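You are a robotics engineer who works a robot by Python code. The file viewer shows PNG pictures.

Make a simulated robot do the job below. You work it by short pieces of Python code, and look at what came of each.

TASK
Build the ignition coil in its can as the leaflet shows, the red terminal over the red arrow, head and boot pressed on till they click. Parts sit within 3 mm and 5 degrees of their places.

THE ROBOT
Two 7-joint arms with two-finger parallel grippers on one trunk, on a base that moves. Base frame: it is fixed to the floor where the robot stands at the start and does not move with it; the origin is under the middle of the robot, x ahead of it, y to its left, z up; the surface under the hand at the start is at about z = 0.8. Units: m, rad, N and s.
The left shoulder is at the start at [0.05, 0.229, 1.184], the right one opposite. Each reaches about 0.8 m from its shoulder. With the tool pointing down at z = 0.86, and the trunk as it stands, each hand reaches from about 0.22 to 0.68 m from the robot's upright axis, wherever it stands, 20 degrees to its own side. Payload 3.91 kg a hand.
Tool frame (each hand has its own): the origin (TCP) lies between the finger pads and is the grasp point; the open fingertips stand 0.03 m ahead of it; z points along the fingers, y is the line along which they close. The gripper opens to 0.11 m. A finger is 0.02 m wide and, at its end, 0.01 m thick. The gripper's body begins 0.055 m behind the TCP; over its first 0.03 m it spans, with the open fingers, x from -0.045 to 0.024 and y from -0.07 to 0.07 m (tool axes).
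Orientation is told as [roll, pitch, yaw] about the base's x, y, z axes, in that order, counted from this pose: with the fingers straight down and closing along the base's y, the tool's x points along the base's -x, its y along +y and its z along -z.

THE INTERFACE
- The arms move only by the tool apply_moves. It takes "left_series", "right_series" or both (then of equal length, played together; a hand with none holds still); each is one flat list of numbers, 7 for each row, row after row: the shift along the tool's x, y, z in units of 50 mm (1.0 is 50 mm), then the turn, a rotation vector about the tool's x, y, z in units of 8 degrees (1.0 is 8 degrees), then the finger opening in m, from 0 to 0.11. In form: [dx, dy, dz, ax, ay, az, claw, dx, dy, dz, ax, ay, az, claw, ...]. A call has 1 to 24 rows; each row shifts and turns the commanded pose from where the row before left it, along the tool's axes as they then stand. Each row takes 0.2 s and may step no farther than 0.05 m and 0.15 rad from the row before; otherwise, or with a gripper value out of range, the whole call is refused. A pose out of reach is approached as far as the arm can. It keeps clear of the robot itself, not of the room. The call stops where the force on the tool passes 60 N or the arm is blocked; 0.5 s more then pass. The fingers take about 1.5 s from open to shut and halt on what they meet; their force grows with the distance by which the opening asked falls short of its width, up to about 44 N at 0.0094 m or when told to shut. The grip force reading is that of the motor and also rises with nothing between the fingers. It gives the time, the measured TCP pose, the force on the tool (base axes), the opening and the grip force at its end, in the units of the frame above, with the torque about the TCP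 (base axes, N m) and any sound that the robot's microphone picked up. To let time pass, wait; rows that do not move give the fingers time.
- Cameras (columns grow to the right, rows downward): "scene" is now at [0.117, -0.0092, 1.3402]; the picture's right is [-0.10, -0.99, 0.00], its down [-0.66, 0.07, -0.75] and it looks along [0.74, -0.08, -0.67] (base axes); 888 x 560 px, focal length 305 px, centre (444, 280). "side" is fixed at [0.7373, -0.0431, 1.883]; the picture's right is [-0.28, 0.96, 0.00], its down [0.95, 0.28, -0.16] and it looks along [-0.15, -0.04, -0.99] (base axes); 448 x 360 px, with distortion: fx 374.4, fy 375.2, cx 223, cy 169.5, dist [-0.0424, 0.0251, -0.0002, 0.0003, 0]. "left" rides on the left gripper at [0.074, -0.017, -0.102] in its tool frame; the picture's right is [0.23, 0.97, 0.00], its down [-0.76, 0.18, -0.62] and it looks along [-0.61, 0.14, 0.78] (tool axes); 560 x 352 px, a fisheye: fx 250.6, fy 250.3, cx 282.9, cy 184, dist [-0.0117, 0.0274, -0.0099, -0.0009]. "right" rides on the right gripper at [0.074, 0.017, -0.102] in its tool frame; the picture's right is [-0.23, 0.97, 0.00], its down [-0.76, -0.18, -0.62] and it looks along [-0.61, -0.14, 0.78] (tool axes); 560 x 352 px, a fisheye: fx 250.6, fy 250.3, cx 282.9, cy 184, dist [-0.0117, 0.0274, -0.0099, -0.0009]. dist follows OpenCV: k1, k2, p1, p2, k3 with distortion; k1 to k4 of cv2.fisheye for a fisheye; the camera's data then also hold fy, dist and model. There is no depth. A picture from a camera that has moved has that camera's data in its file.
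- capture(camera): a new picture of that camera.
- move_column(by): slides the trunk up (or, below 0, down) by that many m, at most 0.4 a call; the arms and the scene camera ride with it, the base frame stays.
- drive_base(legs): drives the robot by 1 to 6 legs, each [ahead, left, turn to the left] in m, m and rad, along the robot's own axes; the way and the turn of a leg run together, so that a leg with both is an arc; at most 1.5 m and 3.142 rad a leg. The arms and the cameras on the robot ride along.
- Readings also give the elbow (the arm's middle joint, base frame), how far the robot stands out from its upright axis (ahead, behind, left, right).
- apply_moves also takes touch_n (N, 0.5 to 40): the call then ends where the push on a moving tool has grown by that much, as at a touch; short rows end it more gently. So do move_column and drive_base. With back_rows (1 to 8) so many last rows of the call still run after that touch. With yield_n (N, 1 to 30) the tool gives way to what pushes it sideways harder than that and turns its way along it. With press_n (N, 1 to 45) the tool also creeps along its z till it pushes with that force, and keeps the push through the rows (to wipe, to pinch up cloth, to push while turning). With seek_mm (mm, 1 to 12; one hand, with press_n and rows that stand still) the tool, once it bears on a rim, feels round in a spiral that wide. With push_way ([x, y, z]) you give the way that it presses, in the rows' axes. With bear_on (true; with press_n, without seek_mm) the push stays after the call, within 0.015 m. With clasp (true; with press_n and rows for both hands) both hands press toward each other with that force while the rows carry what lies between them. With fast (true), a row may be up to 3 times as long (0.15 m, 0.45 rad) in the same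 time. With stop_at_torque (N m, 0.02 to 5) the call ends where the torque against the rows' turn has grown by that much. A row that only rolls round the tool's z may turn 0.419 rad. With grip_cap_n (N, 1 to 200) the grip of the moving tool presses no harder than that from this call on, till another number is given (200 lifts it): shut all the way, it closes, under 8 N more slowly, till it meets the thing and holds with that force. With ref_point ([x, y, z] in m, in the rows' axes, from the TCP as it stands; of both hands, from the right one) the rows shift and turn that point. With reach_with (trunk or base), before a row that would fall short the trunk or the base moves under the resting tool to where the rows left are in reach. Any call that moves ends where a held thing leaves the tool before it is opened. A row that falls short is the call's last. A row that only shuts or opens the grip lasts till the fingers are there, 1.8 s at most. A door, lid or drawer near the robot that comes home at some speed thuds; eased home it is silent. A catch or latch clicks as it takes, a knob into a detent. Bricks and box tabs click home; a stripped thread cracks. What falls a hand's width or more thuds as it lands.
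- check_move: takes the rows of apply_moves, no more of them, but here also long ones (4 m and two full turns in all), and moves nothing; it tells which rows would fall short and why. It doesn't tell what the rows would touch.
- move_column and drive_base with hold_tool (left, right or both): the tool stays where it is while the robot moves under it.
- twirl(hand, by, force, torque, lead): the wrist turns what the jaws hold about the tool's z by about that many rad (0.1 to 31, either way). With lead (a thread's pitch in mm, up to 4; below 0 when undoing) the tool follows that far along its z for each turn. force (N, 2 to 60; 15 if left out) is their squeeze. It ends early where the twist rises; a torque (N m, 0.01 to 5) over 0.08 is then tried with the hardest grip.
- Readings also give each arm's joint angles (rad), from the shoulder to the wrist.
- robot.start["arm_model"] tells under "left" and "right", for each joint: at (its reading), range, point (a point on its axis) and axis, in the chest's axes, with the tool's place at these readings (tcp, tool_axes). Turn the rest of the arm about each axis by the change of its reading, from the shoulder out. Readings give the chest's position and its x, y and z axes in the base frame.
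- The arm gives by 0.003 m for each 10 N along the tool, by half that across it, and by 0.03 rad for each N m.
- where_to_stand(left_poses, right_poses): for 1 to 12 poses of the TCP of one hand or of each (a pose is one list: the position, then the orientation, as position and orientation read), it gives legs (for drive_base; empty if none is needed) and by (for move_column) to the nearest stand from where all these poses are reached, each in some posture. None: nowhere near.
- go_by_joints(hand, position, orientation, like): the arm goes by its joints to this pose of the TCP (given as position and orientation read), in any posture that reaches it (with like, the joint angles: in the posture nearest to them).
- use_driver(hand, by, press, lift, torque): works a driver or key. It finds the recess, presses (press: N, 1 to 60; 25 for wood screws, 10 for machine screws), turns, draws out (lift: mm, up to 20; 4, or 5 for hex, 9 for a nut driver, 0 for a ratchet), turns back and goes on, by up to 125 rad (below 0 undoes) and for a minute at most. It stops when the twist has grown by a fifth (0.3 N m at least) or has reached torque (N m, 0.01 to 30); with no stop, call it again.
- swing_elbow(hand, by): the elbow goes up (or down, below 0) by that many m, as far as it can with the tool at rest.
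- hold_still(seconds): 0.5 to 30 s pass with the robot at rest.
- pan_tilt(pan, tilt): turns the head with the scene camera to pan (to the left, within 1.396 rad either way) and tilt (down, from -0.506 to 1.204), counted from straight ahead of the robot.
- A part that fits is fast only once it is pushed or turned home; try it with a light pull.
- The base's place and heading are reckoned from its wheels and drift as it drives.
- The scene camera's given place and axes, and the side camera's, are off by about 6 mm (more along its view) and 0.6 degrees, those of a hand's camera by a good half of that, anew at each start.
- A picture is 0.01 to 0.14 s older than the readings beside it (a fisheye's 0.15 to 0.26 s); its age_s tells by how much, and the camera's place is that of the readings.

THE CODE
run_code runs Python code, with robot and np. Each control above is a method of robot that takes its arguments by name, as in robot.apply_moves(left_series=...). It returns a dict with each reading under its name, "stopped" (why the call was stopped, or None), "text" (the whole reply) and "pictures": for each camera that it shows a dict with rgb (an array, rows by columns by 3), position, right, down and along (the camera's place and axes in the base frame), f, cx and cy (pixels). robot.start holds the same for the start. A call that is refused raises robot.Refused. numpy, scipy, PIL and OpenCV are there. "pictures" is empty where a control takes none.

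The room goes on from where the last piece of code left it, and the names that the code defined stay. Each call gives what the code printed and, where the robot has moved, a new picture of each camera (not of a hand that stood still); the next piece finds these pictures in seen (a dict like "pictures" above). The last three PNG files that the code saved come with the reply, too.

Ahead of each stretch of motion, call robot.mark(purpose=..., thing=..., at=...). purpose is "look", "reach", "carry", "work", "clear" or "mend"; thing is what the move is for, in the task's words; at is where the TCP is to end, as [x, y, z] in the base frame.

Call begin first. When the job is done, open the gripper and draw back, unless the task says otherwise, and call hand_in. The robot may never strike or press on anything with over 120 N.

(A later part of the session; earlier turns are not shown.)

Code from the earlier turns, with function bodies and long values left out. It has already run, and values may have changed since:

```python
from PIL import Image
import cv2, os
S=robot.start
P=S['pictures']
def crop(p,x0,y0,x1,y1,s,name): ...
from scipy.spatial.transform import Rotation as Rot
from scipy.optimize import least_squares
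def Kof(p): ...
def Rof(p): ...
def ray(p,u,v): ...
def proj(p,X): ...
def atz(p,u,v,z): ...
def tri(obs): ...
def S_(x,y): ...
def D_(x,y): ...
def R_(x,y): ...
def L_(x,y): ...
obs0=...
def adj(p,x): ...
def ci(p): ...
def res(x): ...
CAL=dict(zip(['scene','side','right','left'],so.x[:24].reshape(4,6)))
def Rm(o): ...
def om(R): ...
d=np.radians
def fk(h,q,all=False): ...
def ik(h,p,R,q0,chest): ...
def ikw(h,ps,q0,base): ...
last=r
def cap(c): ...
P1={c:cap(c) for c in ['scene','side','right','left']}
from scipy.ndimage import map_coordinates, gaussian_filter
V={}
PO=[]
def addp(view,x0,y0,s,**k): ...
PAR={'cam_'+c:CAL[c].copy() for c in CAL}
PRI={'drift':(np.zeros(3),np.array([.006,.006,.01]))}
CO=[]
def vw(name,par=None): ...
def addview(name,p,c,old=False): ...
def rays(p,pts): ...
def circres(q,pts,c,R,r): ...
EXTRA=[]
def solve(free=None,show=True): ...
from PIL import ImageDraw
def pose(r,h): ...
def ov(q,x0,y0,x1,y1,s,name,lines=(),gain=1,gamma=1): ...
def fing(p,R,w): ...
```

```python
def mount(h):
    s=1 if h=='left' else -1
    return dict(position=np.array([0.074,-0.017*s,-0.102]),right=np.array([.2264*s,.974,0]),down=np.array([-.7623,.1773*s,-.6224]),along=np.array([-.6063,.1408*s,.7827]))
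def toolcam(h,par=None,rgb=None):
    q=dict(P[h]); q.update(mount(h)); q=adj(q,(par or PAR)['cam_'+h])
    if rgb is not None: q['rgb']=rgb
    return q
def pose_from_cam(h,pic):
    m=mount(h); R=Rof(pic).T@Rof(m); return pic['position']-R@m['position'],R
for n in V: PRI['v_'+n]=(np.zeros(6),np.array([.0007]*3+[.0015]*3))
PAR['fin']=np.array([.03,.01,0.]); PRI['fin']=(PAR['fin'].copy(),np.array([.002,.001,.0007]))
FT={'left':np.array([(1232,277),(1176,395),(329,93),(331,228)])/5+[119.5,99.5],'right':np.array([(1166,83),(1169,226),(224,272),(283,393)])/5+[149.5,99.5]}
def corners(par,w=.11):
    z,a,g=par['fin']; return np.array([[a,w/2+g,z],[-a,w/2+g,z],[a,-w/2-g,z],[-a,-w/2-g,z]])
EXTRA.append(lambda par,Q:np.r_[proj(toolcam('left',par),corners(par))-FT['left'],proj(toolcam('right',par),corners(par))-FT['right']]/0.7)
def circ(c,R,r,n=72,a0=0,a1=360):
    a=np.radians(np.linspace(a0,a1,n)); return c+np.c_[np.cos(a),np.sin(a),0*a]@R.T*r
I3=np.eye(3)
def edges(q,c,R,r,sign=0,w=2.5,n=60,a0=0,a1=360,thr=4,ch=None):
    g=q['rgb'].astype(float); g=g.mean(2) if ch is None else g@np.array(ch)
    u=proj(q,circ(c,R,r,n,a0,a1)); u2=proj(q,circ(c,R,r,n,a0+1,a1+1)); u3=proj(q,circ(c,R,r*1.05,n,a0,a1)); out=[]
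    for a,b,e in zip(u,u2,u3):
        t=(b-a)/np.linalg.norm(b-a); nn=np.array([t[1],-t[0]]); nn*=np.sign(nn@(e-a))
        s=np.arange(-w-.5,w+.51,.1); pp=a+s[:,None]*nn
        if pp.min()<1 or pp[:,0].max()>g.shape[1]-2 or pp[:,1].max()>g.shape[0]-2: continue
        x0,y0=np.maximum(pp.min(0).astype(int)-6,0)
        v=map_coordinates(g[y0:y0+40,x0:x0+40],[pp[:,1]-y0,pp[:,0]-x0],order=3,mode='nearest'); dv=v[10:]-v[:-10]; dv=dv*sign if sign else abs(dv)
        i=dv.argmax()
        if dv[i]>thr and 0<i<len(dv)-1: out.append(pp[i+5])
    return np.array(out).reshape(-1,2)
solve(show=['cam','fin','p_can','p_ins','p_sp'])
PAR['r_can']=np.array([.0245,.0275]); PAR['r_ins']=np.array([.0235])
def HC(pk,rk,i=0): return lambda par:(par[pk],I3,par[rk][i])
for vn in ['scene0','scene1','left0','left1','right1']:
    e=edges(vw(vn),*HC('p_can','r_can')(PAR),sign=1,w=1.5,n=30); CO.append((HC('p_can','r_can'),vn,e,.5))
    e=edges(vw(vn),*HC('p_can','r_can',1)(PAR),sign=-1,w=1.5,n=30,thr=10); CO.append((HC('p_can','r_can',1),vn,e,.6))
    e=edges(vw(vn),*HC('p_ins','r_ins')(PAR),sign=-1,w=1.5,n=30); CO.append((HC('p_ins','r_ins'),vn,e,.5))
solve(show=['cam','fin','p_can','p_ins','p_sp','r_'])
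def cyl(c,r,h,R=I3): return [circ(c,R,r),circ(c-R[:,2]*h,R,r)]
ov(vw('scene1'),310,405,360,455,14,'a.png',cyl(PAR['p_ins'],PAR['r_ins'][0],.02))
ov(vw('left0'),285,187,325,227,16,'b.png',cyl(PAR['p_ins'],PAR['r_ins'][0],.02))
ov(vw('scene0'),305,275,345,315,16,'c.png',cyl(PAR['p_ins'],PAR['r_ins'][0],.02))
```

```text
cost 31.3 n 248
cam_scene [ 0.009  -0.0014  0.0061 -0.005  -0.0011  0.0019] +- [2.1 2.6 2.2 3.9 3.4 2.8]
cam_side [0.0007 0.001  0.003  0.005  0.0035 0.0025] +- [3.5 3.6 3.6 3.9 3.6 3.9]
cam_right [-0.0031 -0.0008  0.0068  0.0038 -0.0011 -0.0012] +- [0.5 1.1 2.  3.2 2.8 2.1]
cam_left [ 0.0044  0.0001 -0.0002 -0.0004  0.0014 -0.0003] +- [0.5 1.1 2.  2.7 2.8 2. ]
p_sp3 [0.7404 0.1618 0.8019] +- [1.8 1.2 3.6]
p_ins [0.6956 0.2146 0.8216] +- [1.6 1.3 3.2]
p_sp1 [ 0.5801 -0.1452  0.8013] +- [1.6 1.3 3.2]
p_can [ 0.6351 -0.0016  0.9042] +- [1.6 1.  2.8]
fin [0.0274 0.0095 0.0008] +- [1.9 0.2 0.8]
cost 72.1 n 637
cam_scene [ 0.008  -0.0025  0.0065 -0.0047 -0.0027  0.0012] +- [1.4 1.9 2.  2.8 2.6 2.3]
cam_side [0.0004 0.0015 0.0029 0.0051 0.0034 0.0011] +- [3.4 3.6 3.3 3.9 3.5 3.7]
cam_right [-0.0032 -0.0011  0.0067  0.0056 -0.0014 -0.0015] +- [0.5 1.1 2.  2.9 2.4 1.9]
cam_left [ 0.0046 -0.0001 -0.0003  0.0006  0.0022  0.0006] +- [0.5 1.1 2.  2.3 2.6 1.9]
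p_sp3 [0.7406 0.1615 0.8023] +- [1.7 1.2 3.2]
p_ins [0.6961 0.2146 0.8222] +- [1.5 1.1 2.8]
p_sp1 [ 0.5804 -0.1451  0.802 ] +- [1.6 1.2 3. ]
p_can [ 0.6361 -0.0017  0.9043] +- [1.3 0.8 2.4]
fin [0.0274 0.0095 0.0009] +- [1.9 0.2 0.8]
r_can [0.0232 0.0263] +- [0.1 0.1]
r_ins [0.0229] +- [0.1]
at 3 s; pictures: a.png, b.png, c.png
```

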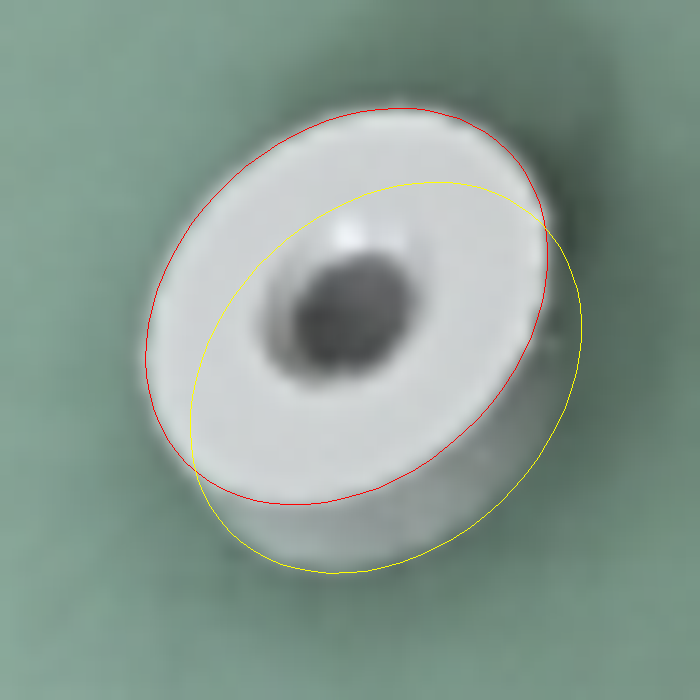

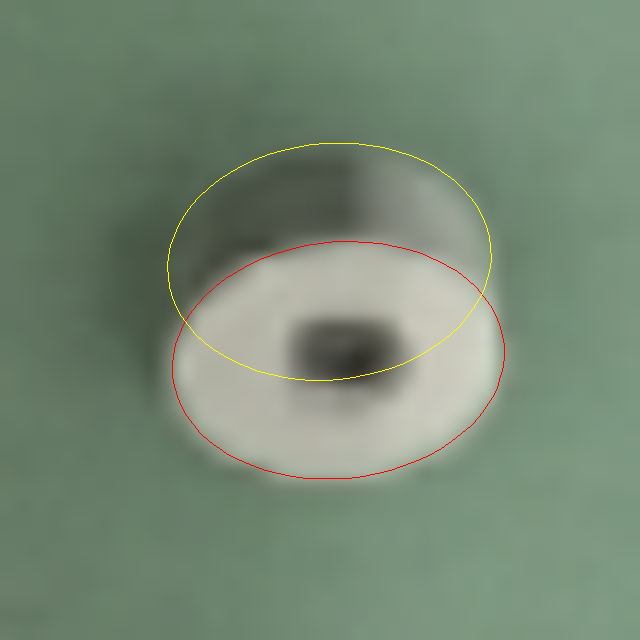

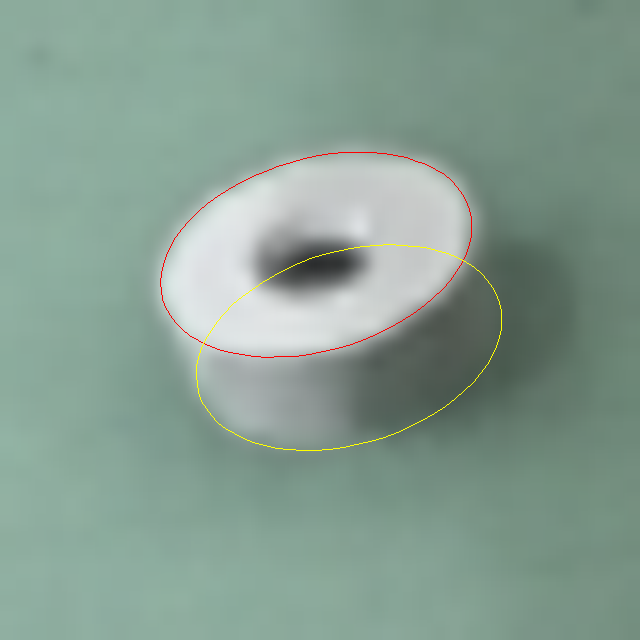

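```python
from scipy.spatial.transform import Slerp
def fkw(h,r):
    C=np.array(r['chest axes']).T; u,s,vt=np.linalg.svd(C); C=u@vt
    p,R=fk(h,r[h+'_joint angles']); return C@p+r['chest position'],C@R
def torows(p,R,ps,Rs,gs):
    out=[]
    for a,B,g in zip(ps,Rs,gs):
        out+=list(R.T@(a-p)/.05)+list(Rot.from_matrix(R.T@B).as_rotvec()/np.radians(8))+[g]; p,R=a,B
    return [float(x) for x in out]
def path(p0,Ra,way,Rb,g0,g1,step=.04,rstep=.13,blend=.04,rot=(0,1),gr=(0,.8),n=None):
    W=[np.array(p0,float)]+[np.array(w,float) for w in way]; pts=[W[0]]
    for i in range(1,len(W)-1):
        a,b,c=W[i-1:i+2]; la,lc=np.linalg.norm(a-b),np.linalg.norm(c-b)
        s=b+(a-b)/la*min(blend,la/2); e=b+(c-b)/lc*min(blend,lc/2)
        for t in np.linspace(0,1,12): pts.append((1-t)**2*s+2*t*(1-t)*b+t*t*e)
    pts.append(W[-1]); pts=np.array(pts); L=np.r_[0,np.cumsum(np.linalg.norm(np.diff(pts,axis=0),axis=1)+1e-9)]
    rv=Rot.from_matrix(Ra.T@Rb).as_rotvec()
    for N in ([n] if n else range(2,49)):
        t=np.arange(1,N+1)/N; s=.35*t+.65*(3*t*t-2*t**3)
        ps=np.c_[[np.interp(s*L[-1],L,pts[:,k]) for k in range(3)]].T
        f=np.clip((t-rot[0])/(rot[1]-rot[0]),0,1); f=.7*f+.3*(3*f*f-2*f**3)
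        if np.diff(np.r_[0,s]).max()*L[-1]<=step and np.diff(np.r_[0,f]).max()*np.linalg.norm(rv)<=rstep: break
    Rs=[Ra@Rot.from_rotvec(rv*x).as_matrix() for x in f]
    gs=g0+(g1-g0)*np.clip((t-gr[0])/(gr[1]-gr[0]),0,1)
    return torows(np.array(p0),Ra,ps,Rs,gs)
def rep(r,h):
    print('t',r['time'],'stopped',r['stopped'])
    p,R=pose(r,h); print(' read',p,np.degrees(om(R)).round(2))
    p,R=fkw(h,r); print(' fk  ',p,np.degrees(om(R)).round(2))
    if h in r.get('pictures',{}):
        p,R=pose_from_cam(h,r['pictures'][h]); print(' cam ',p,np.degrees(om(R)).round(2))
    print(' F',r[h+'_contact_force'],'T',r[h+'_wrist_torque'],'w',r[h+'_gripper_width'],'gf',r[h+'_grip_force'],'q',r[h+'_joint angles'],'elbow',r[h+'_elbow'],'chest',r['chest position'])
    for l in r['text'].split('\n'):
        if not l.startswith(('left_','right_','time','trunk','robot x','stands','chest','head')): print(' >',l)
rep(last,'left');rep(last,'right')
def best(r,h,pic=None):
    L=[pose(r,h),fkw(h,r)]
    pic=pic or r.get('pictures',{}).get(h)
    if pic: L.append(pose_from_cam(h,pic))
    return np.mean([a for a,b in L],0),Rot.from_matrix([b for a,b in L]).mean().as_matrix()
p,R=best(last,'left'); RL=Rm([0,0,d(-10)])
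tg=np.array([0.696,0.2146,0.875])
rows=path(p,R,[tg+[0,0,.08],tg],RL,.11,.07)
c=robot.check_move(left_series=rows); print(len(rows)//7,c['text'])
robot.mark(purpose='reach',thing='insulator',at=[0.696,0.2146,0.841])
last=robot.apply_moves(left_series=rows); rep(last,'left'); CMD={'left':(tg,RL)}
pl=cap('left'); print(pose_from_cam('left',pl)[0])
```

```text
t 2.6 stopped None
 read [0.7339 0.163  1.1144] [  0.06  -0.06 -10.26]
 fk   [0.7336 0.1629 1.1138] [ -0.04   0.03 -10.03]
 F [0.7, -1.1, 0.7] T [0.03, 0.02, -0.02] w 0.1098 gf 0.2 q [1.751, 0.55, -1.395, 1.85, -1.344, 1.784, -1.801] elbow [0.6984, 0.4541, 1.2394] chest [0.3174, 0.1418, 1.1833]
t 2.6 stopped None
 read [ 0.6714 -0.1696  1.0978] [ -0.11   0.   -10.2 ]
 fk   [ 0.6711 -0.1699  1.097 ] [ -0.07   0.   -10.22]
 F [0.6, -0.5, -0.5] T [0.02, 0.01, 0.01] w 0.1101 gf 0.1 q [-0.426, 2.56, 0.405, 1.979, -0.784, 1.082, -2.51] elbow [0.419, -0.2732, 1.4182] chest [0.3174, 0.1418, 1.1833]
9 every row is in reach
t 4.7 stopped None
 read [0.6966 0.214  0.874 ] [  0.    -0.17 -10.03]
 fk   [0.6971 0.2132 0.8752] [ -0.01  -0.15 -10.21]
 F [0.6, -0.6, -0.1] T [-0.01, 0.02, 0.04] w 0.0712 gf 0.0 q [1.321, 0.738, -1.703, 2.08, -1.885, 1.403, -1.761] elbow [0.6725, 0.5075, 1.1193] chest [0.3191, 0.142, 1.1837]
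 > left joints allow a turn about the tool's z of: [1.222, -5.061]
[0.697 0.213 0.875]
at 5 s; pictures: scene, left, side
```

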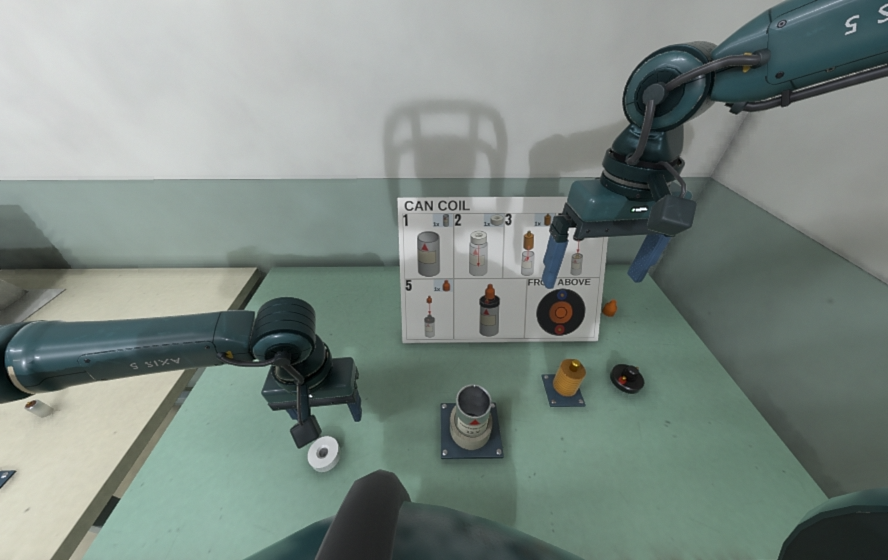

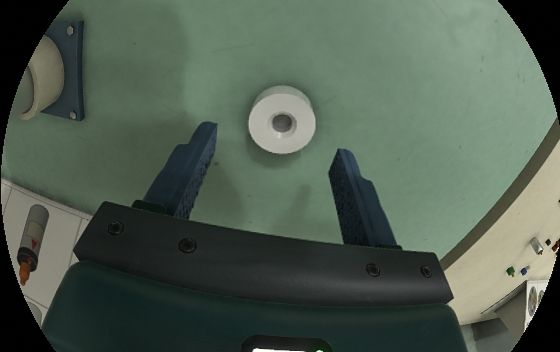

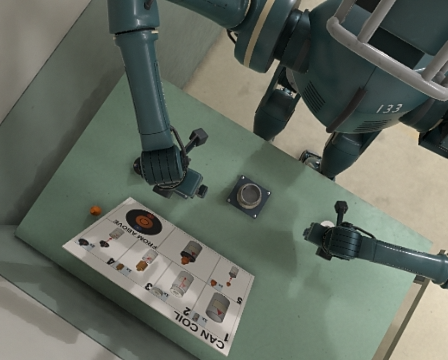

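```python
ps_=cap('scene'); pl2=cap('left')
print(np.abs(pl2['rgb'].astype(int)-pl['rgb']).max(), pl2['position'],pl['position'])
def handview(name,h,r,pic):
    p,R=best(r,h,pic); m=mount(h); q=dict(pic); q['position']=p+R@m['position']
    q['right'],q['down'],q['along']=Rof(m)@R.T; addview(name,q,h); return p,R
handview('left2','left',last,pl2); addview('scene2',ps_,'scene')
X,e=tri([(vw('left2'),282,123),(vw('scene2'),322.5,451)]); print(X,e)
PAR['p_ins2']=X
for vn in ['left2','scene2']:
    e=edges(vw(vn),*HC('p_ins2','r_ins')(PAR),sign=-1,w=2.5,n=40); CO.append((HC('p_ins2','r_ins'),vn,e,.5))
EXTRA.append(lambda par,Q:[(par['p_ins2'][2]-par['p_ins'][2])/.0002])
addp('scene2',425,370,10)
e=edges(vw('scene2'),*HC('p_can','r_can')(PAR),sign=1,w=1.5,n=30); CO.append((HC('p_can','r_can'),'scene2',e,.5))
solve(show=['cam','fin','p_can','p_ins','p_sp','r_'])
ov(vw('left2'),190,70,370,190,7,'a.png',cyl(PAR['p_ins2'],PAR['r_ins'][0],.02)+fing(*best(last,'left',pl2),.07))
ov(vw('left2'),0,0,130,140,7,'b.png',[proj(vw('left2'),[PAR['p_s1'],PAR['p_s4']])])
ov(vw('scene2'),295,350,655,480,4,'c.png',cyl(PAR['p_ins2'],PAR['r_ins'][0],.02)+[proj(vw('scene2'),[PAR['p_'+k] for k in ['pin','rtip','btip','can']])])
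```

```text
128 [0.6208 0.2094 0.9771] [0.6209 0.2093 0.9768]
[0.6385 0.2143 0.9061] [13.1, 13.1]
cost 182.1 n 688
cam_scene [ 0.0087 -0.0019  0.0053 -0.0007  0.0003  0.0043] +- [1.4 1.9 1.9 2.9 2.6 2.4]
cam_side [0.0008 0.0019 0.0028 0.0045 0.0029 0.005 ] +- [3.4 3.7 3.5 3.9 3.5 3.9]
cam_right [-0.0034 -0.0007  0.0071  0.0014 -0.0028  0.0007] +- [0.5 1.1 1.9 2.7 2.5 2. ]
cam_left [ 0.0041  0.0004  0.0004 -0.0031 -0.0006  0.0014] +- [0.5 1.1 1.9 2.6 2.5 2. ]
p_sp3 [0.7366 0.1628 0.8005] +- [2.  1.3 3.3]
p_ins [0.6919 0.2157 0.8207] +- [1.8 1.2 2.9]
p_sp1 [ 0.5773 -0.1448  0.7999] +- [1.8 1.3 3. ]
p_can [ 0.633  -0.001   0.9026] +- [1.5 0.9 2.5]
fin [0.0277 0.0094 0.0008] +- [1.8 0.2 0.8]
r_can [0.0233 0.0264] +- [0.1 0.2]
r_ins [0.023] +- [0.1]
p_ins2 [0.6653 0.2436 0.8208] +- [2.3 1.5 2.9]
at 5 s; pictures: a.png, b.png, c.png
```

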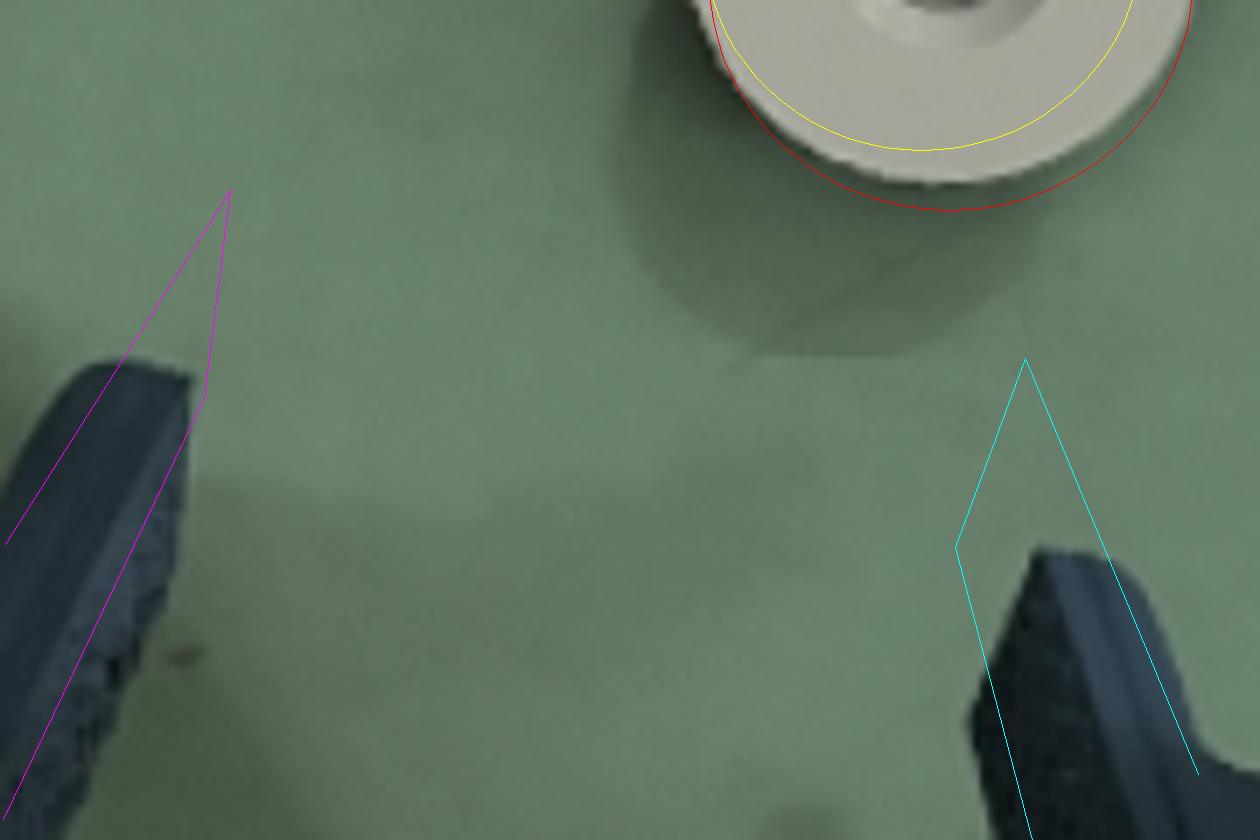

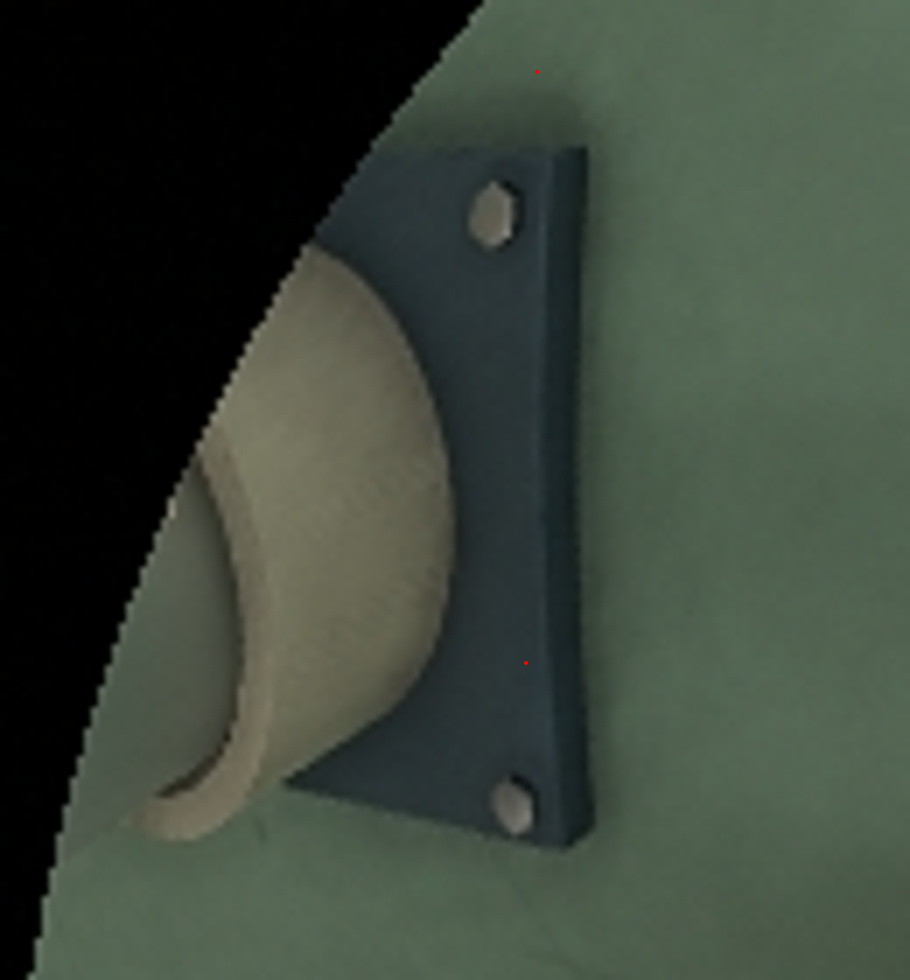

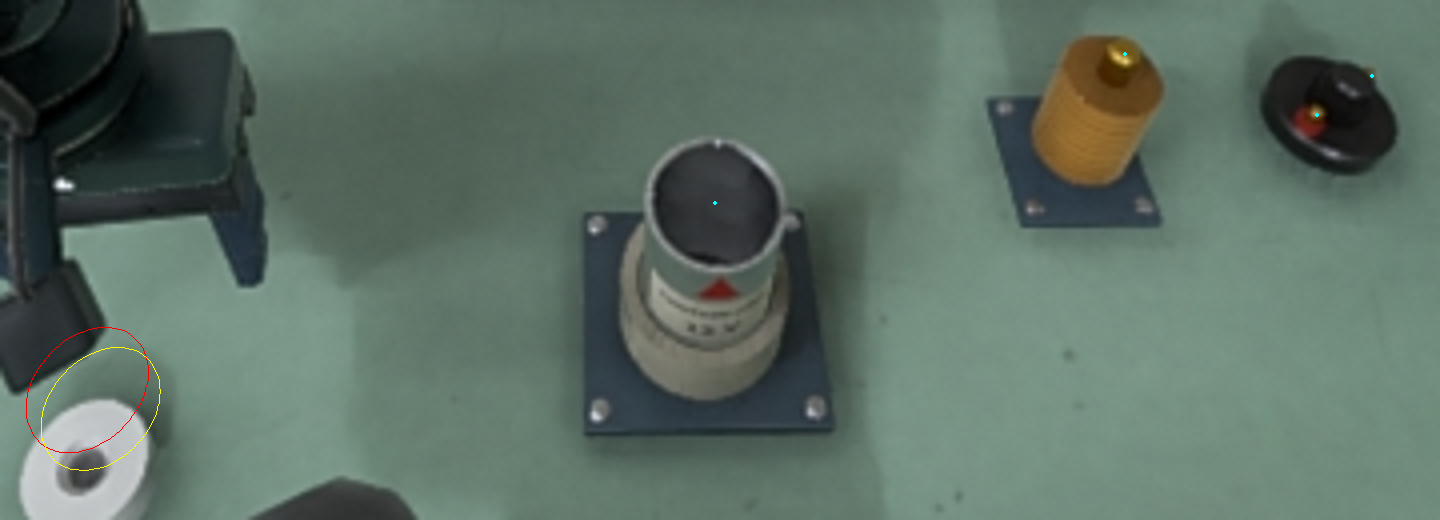

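```python
CO[:]=[c for c in CO if c[1] not in('left2','scene2')]
a1=cap('left'); s1=cap('scene'); 
import time; time.sleep(1)
a2=cap('left'); s2=cap('scene')
print(np.abs(a1['rgb'].astype(int)-a2['rgb']).max(),np.abs(a1['rgb'].astype(int)-pl2['rgb']).max())
Image.fromarray(np.vstack([np.hstack([pl['rgb'],pl2['rgb']]),np.hstack([a1['rgb'],a2['rgb']])])).save('a.png')
Image.fromarray(s2['rgb']).save('b.png')
```

```text
9 20
at 5 s; pictures: a.png, b.png
```

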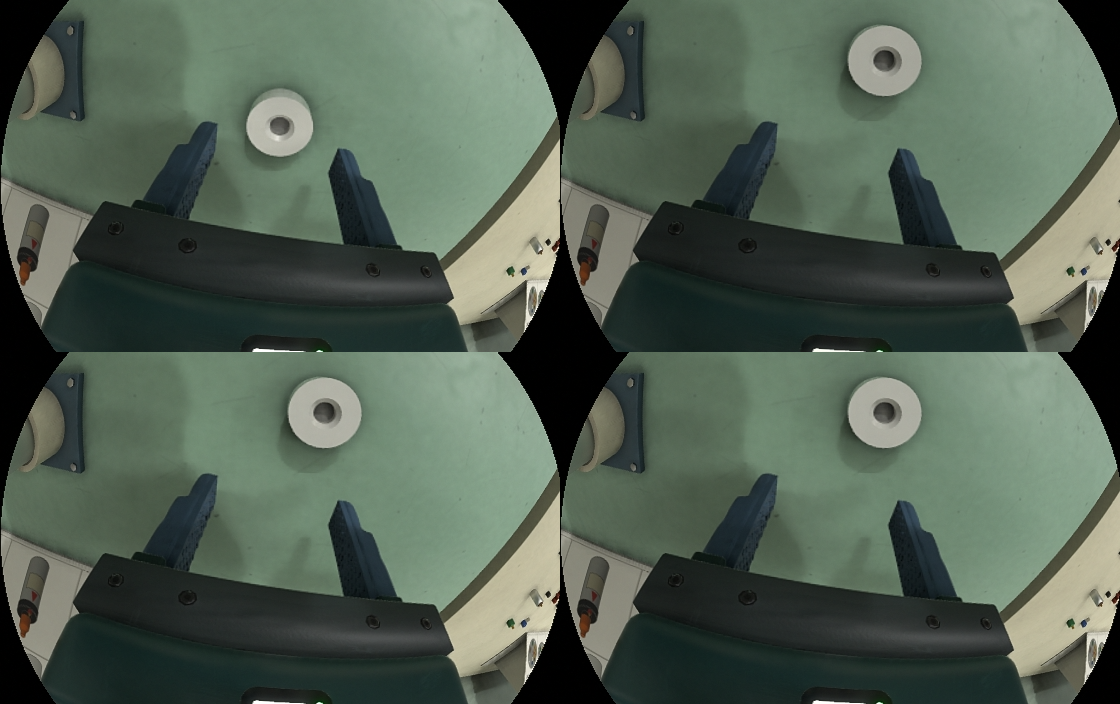

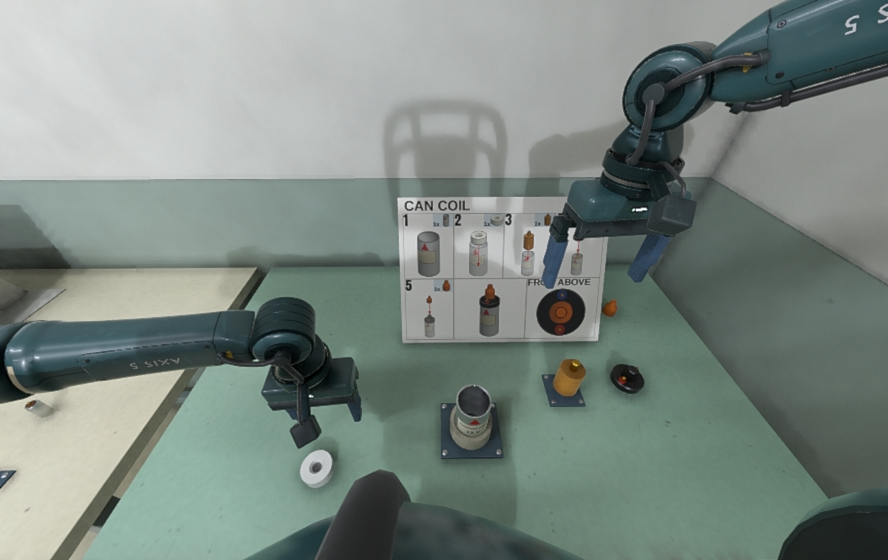

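```python
handview('left2','left',last,a2); addview('scene2',s2,'scene')
addp('left2',0,0,7,s1=(491,215),s4=(511,805))
PAR['p_ins2']=atz(vw('left2'),324.5,61,0.822)
solve(show=False)
X,e=tri([(vw('left2'),324.3,61),(vw('scene2'),315.5,467)]); print(X,e)
PAR['p_ins2']=X
for vn in ['left2','scene2']:
    e=edges(vw(vn),*HC('p_ins2','r_ins')(PAR),sign=-1,w=2.5,n=40); CO.append((HC('p_ins2','r_ins'),vn,e,.5))
e=edges(vw('scene2'),*HC('p_can','r_can')(PAR),sign=1,w=1.5,n=30); CO.append((HC('p_can','r_can'),'scene2',e,.5))
solve(show=['cam','fin','p_can','p_ins','p_sp','r_','v_left2'])
ov(vw('left2'),190,15,390,190,5,'a.png',cyl(PAR['p_ins2'],PAR['r_ins'][0],.02)+fing(*best(last,'left',a2),.07))
ov(vw('scene2'),290,380,520,500,5,'c.png',cyl(PAR['p_ins2'],PAR['r_ins'][0],.02)+[circ(*HC('p_can','r_can')(PAR))]+fing(*best(last,'left',a2),.07))
```

```text
cost 72.3 n 654
[0.6497 0.2463 0.8009] [2.6, 2.6]
cost 91.4 n 735
cam_scene [ 0.0072 -0.0018  0.0078 -0.0066 -0.006   0.0007] +- [1.4 1.8 1.9 2.8 2.5 2.2]
cam_side [ 0.0001  0.0018  0.0026  0.0052  0.004  -0.0009] +- [3.4 3.7 3.2 3.9 3.5 3.7]
cam_right [-0.0028 -0.0011  0.0069  0.0067  0.0008 -0.0011] +- [0.4 1.1 1.9 2.9 2.3 1.8]
cam_left [ 0.0049  0.0001 -0.0002  0.0007  0.0038  0.0021] +- [0.5 1.1 1.9 2.2 2.5 1.9]
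p_sp3 [0.7416 0.1607 0.8008] +- [1.5 1.  2.9]
p_ins [0.6971 0.2139 0.8206] +- [1.3 0.7 2.4]
p_sp1 [ 0.5807 -0.1462  0.8018] +- [1.5 1.  2.7]
p_can [ 0.6366 -0.0026  0.9037] +- [1.2 0.7 2.2]
fin [0.0271 0.0095 0.0007] +- [1.9 0.2 0.8]
r_can [0.0233 0.0264] +- [0.1 0.1]
r_ins [0.023] +- [0.1]
v_left2 [ 0.0004  0.     -0.0005 -0.0002 -0.0014  0.0018] +- [0.6 0.5 0.6 1.5 1.8 2. ]
p_ins2 [0.6471 0.2418 0.8205] +- [1.2 0.8 2.5]
at 5 s; pictures: a.png, c.png
```

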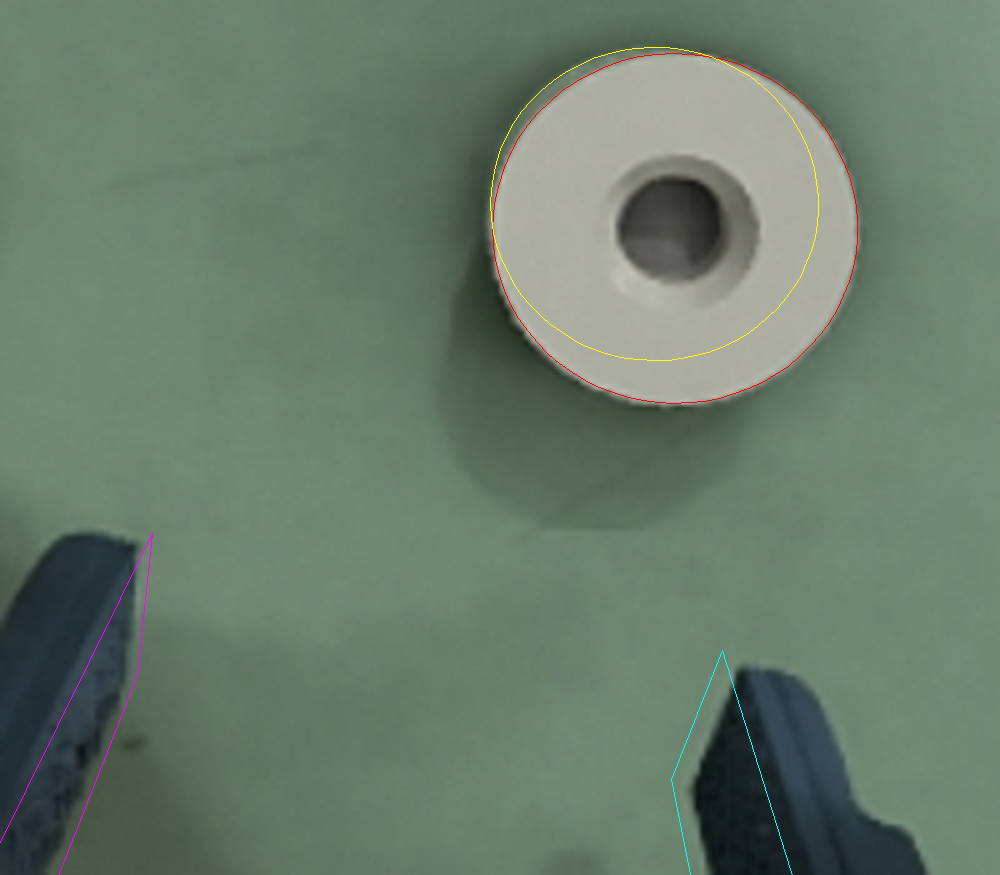

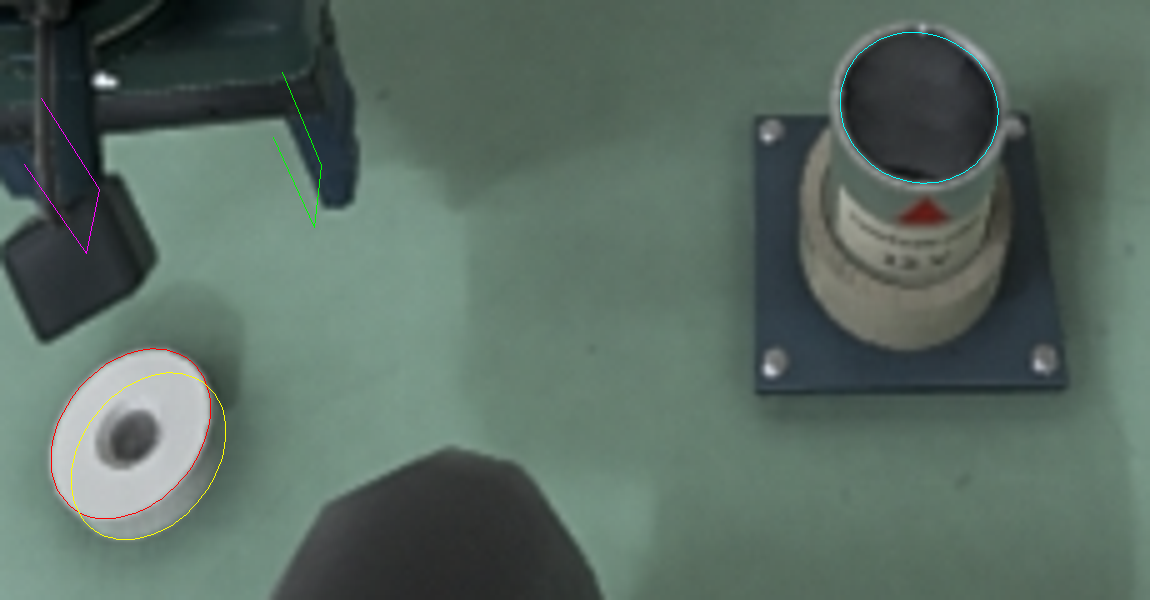

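```python
p,R=best(last,'left',a2)
tg=np.array([0.6471,0.2418,0.8385])
rows=path(p,R,[tg+[0,0,.03],tg],RL,.07,.062,step=.025,blend=.02)
robot.mark(purpose='reach',thing='insulator',at=list(tg))
last=robot.apply_moves(left_series=rows); rep(last,'left')
```

```text
t 6.6 stopped None
 read [0.6475 0.2405 0.8391] [  0.06   0.23 -10.08]
 fk   [0.6483 0.2412 0.84  ] [ -0.11   0.31 -10.15]
 F [0.7, -0.3, 0.3] T [0.0, -0.01, -0.02] w 0.0614 gf 0.0 q [1.222, 0.827, -1.78, 2.215, -2.044, 1.354, -1.676] elbow [0.6499, 0.533, 1.1033] chest [0.3191, 0.142, 1.1837]
 > left joints allow a turn about the tool's z of: [1.396, -5.236]
at 7 s; pictures: scene, left, side
```

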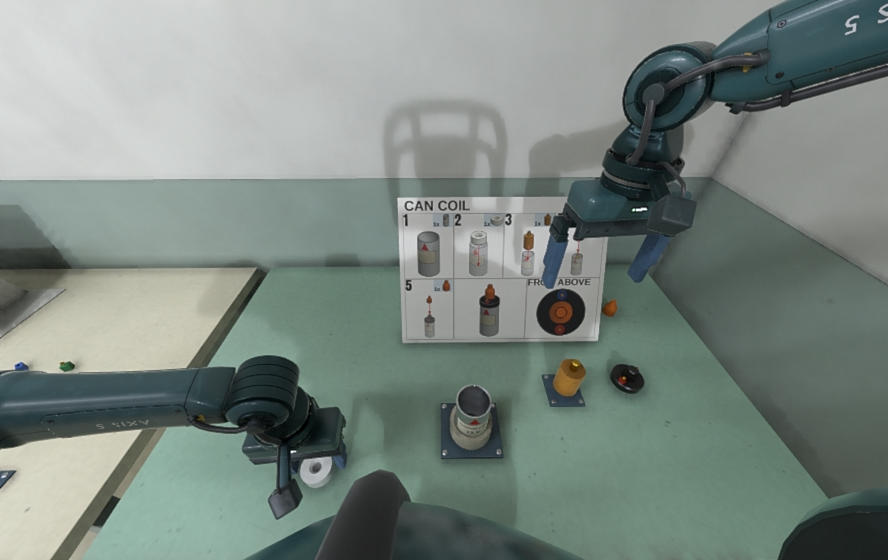

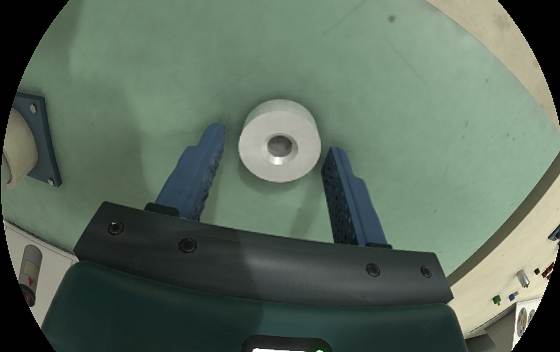

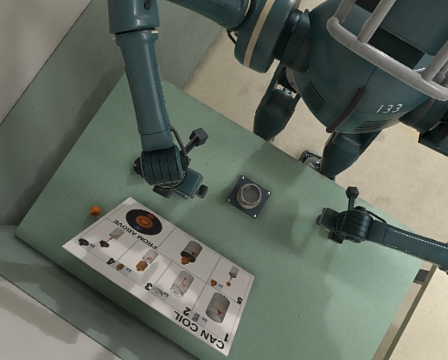

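```python
a3=cap('left'); s3=cap('scene')
p,R=handview('left3','left',last,a3); addview('scene3',s3,'scene'); print(p,pose_from_cam('left',a3)[0])
e=edges(vw('left3'),*HC('p_ins2','r_ins')(PAR),sign=-1,w=3.5,n=40); CO.append((HC('p_ins2','r_ins'),'left3',e,.5))
solve(show=['cam_l','fin','p_can','p_ins','r_','v_left'])
print('in tool',R.T@(PAR['p_ins2']-p))
ov(vw('left3'),180,70,380,220,6,'a.png',cyl(PAR['p_ins2'],PAR['r_ins'][0],.02)+fing(p,R,.062)+[e])
```

```text
[0.648  0.241  0.8397] [0.6481 0.2412 0.8401]
cost 102.5 n 762
cam_left [ 0.0046  0.0002  0.     -0.0006  0.0022  0.0023] +- [0.5 1.1 1.9 2.1 2.4 1.9]
v_left0 [-0.0001  0.0001 -0.0004  0.0002  0.0012 -0.0002] +- [0.6 0.6 0.6 1.3 1.5 1.3]
v_left1 [ 0.0003 -0.0008  0.0004 -0.0003  0.0002 -0.0024] +- [0.6 0.7 0.6 1.4 1.3 1.8]
p_ins [0.6962 0.2145 0.8201] +- [1.4 0.7 2.3]
p_can [ 0.636  -0.0024  0.9032] +- [1.2 0.7 2.1]
fin [0.0272 0.0094 0.0007] +- [1.9 0.2 0.7]
r_can [0.0233 0.0264] +- [0.1 0.1]
r_ins [0.0231] +- [0.1]
v_left2 [ 0.0009 -0.0006 -0.0019 -0.0012 -0.0031  0.0021] +- [0.7 0.6 1.  1.7 2.8 2.2]
p_ins2 [0.6455 0.2426 0.82  ] +- [1.3 0.6 2.3]
v_left3 [-0.0004  0.0011  0.0009  0.0009  0.0005  0.0002] +- [0.5 0.7 0.8 1.7 1.5 1.5]
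in tool [0.0026 0.0012 0.0197]
at 7 s; pictures: a.png
```

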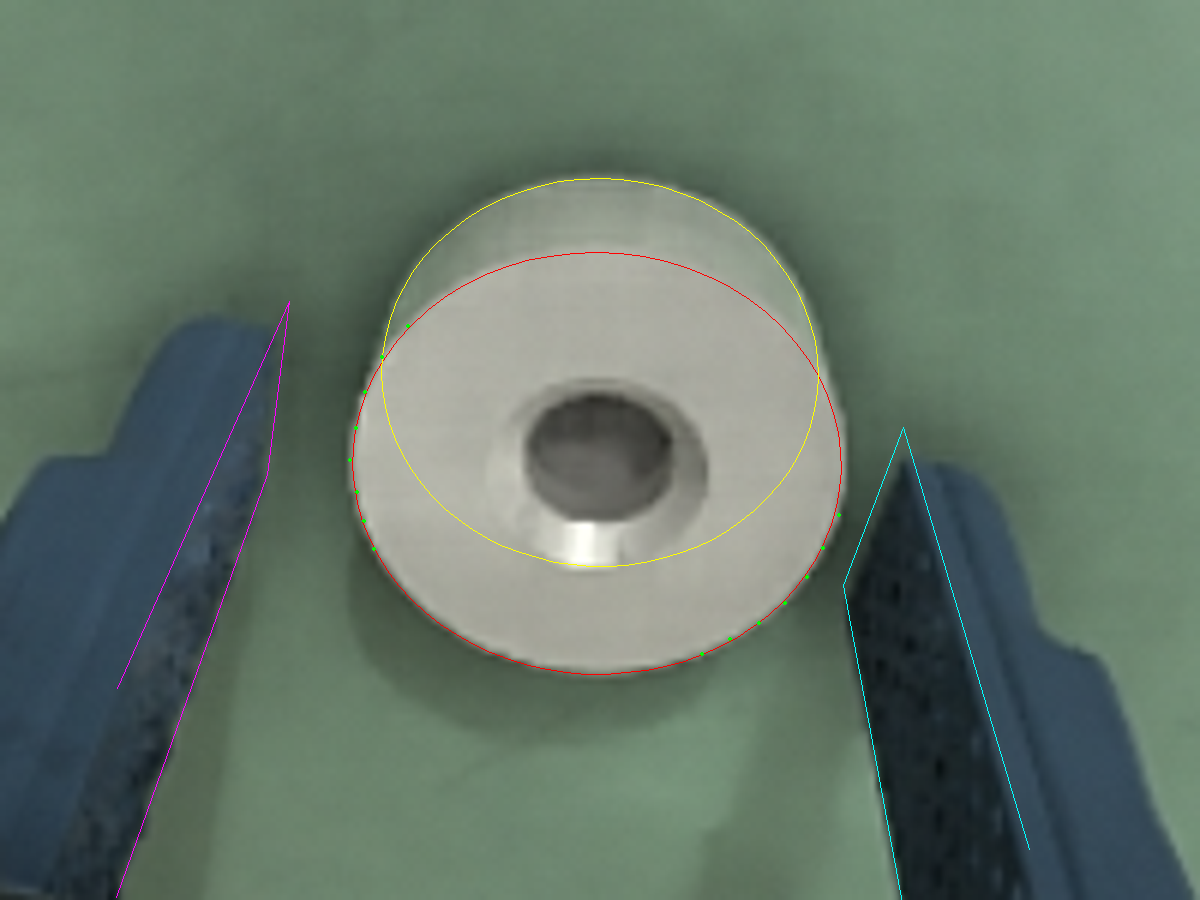

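```python
def fitc(q,c,R,r,sign,ch=None,w=3,it=3,free='xyz',arcs=((0,360),),thr=4,n=60):
    c=np.array(c,float)
    for k in range(it):
        e=np.vstack([edges(q,c,R,r,sign=sign,w=w if k==0 else min(w,1.8),n=max(4,int(n*(b-a)/360)),a0=a,a1=b,ch=ch,thr=thr) for a,b in arcs])
        if free=='xyz':
            s=least_squares(lambda x:circres(q,e,x,R,r),c,loss='soft_l1',f_scale=.3,x_scale=.001); c=s.x
        elif free=='xyr':
            s=least_squares(lambda x:circres(q,e,np.r_[x[:2],c[2]],R,x[2]),np.r_[c[:2],r],loss='soft_l1',f_scale=.3,x_scale=.001); c=np.r_[s.x[:2],c[2]]; r=s.x[2]
        else:
            s=least_squares(lambda x:circres(q,e,np.r_[x[:2],c[2]],R,r),c[:2],loss='soft_l1',f_scale=.3,x_scale=.001); c=np.r_[s.x[:2],c[2]]
    return c,r,e,np.std(s.fun)
def best(r,h,pic=None):
    L=[pose(r,h),fkw(h,r),fkw(h,r)]
    if pic: L+=[pose_from_cam(h,pic)]*2
    return np.mean([a for a,b in L],0),Rot.from_matrix([b for a,b in L]).mean().as_matrix()
CO[:]=[c for c in CO if c[1] not in('left2','left3')]
for vn in ['left2','left3']:
    PAR['v_'+vn]*=0
    c,r_,e,sd_=fitc(vw(vn),PAR['p_ins2'],I3,.023,-1,ch=[1,0,0],w=5,it=4); print(vn,c,len(e),sd_,c-vw(vn)['position'])
    CO.append((HC('p_ins2','r_ins'),vn,e,.5))
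solve(show=['cam_l','fin','p_can','p_ins','r_','v_left'])
p,R=best(last,'left',a3)
print('in tool',R.T@(PAR['p_ins2']-p))
ov(vw('left3'),180,70,380,220,6,'a.png',cyl(PAR['p_ins2'],PAR['r_ins'][0],.02)+fing(p,R,.062)+[e])
```

```text
left2 [0.6476 0.2411 0.8205] 60 0.16316168195293454 [ 0.0269  0.0267 -0.1563]
left3 [0.6428 0.2431 0.8214] 59 0.310558657748733 [ 0.0702  0.0014 -0.1208]
cost 117.2 n 854
cam_left [ 0.0044  0.0001 -0.     -0.0001  0.001   0.0018] +- [0.5 1.1 1.9 2.1 2.3 1.9]
v_left0 [-0.0001  0.0002 -0.0004  0.0004  0.0013 -0.0003] +- [0.6 0.6 0.6 1.3 1.5 1.3]
v_left1 [ 0.0003 -0.0009  0.0002 -0.0005  0.0002 -0.0024] +- [0.6 0.7 0.6 1.4 1.3 1.8]
p_ins [0.696  0.2147 0.8211] +- [1.4 0.7 2.3]
p_can [ 0.6359 -0.002   0.9035] +- [1.2 0.7 2.1]
fin [0.0272 0.0094 0.0007] +- [1.9 0.2 0.7]
r_can [0.0233 0.0264] +- [0.1 0.1]
r_ins [0.0231] +- [0.1]
v_left2 [ 0.0014 -0.0008 -0.0019 -0.0012 -0.003   0.0029] +- [0.7 0.7 0.9 1.8 2.8 2.6]
p_ins2 [0.6454 0.2427 0.8211] +- [1.3 0.6 2.3]
v_left3 [-0.0005  0.0018  0.0014  0.0011  0.0004 -0.    ] +- [0.6 0.8 0.9 1.7 1.5 1.5]
in tool [0.0028 0.0011 0.0188]
at 7 s; pictures: a.png
```

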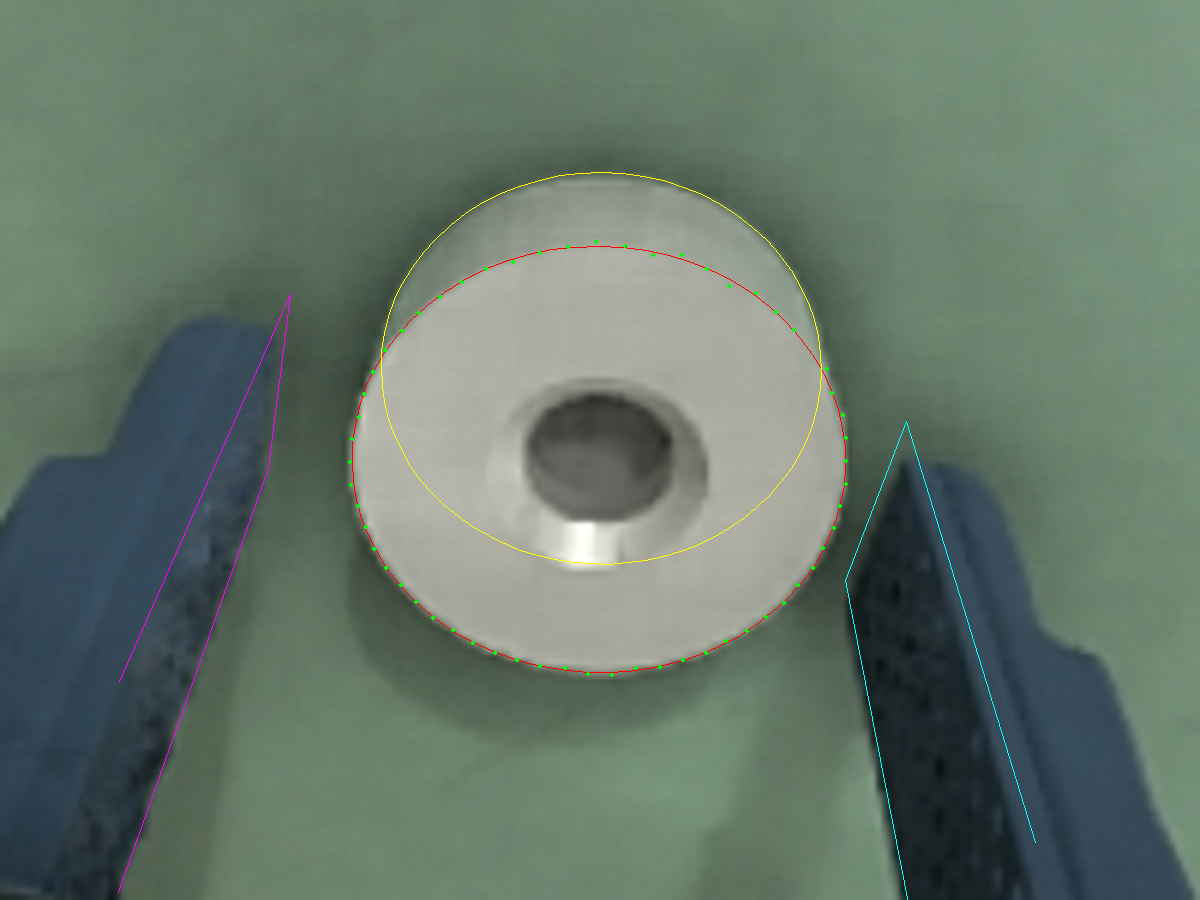

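```python
L=cyl(PAR['p_ins2'],PAR['r_ins'][0],.02)
ov(vw('scene2'),290,440,350,500,12,'t1.png',L); ov(vw('scene3'),290,440,350,500,12,'t2.png',L+fing(p,R,.062))
Image.fromarray(np.hstack([np.array(Image.open('t1.png')),np.array(Image.open('t2.png'))])).save('a.png')
for vn in ['left2','left3']: PAR['v_'+vn]*=0
ov(vw('left2'),20,10,110,130,8,'t1.png',[proj(vw('left2'),[PAR['p_s1'],PAR['p_s4']])]); ov(vw('left3'),0,80,90,200,8,'t2.png',[proj(vw('left3'),[PAR['p_s1'],PAR['p_s4']])])
Image.fromarray(np.hstack([np.array(Image.open('t1.png')),np.array(Image.open('t2.png'))])).save('b.png')
os.remove('t1.png');os.remove('t2.png')
```

```text
at 7 s; pictures: a.png, b.png
```

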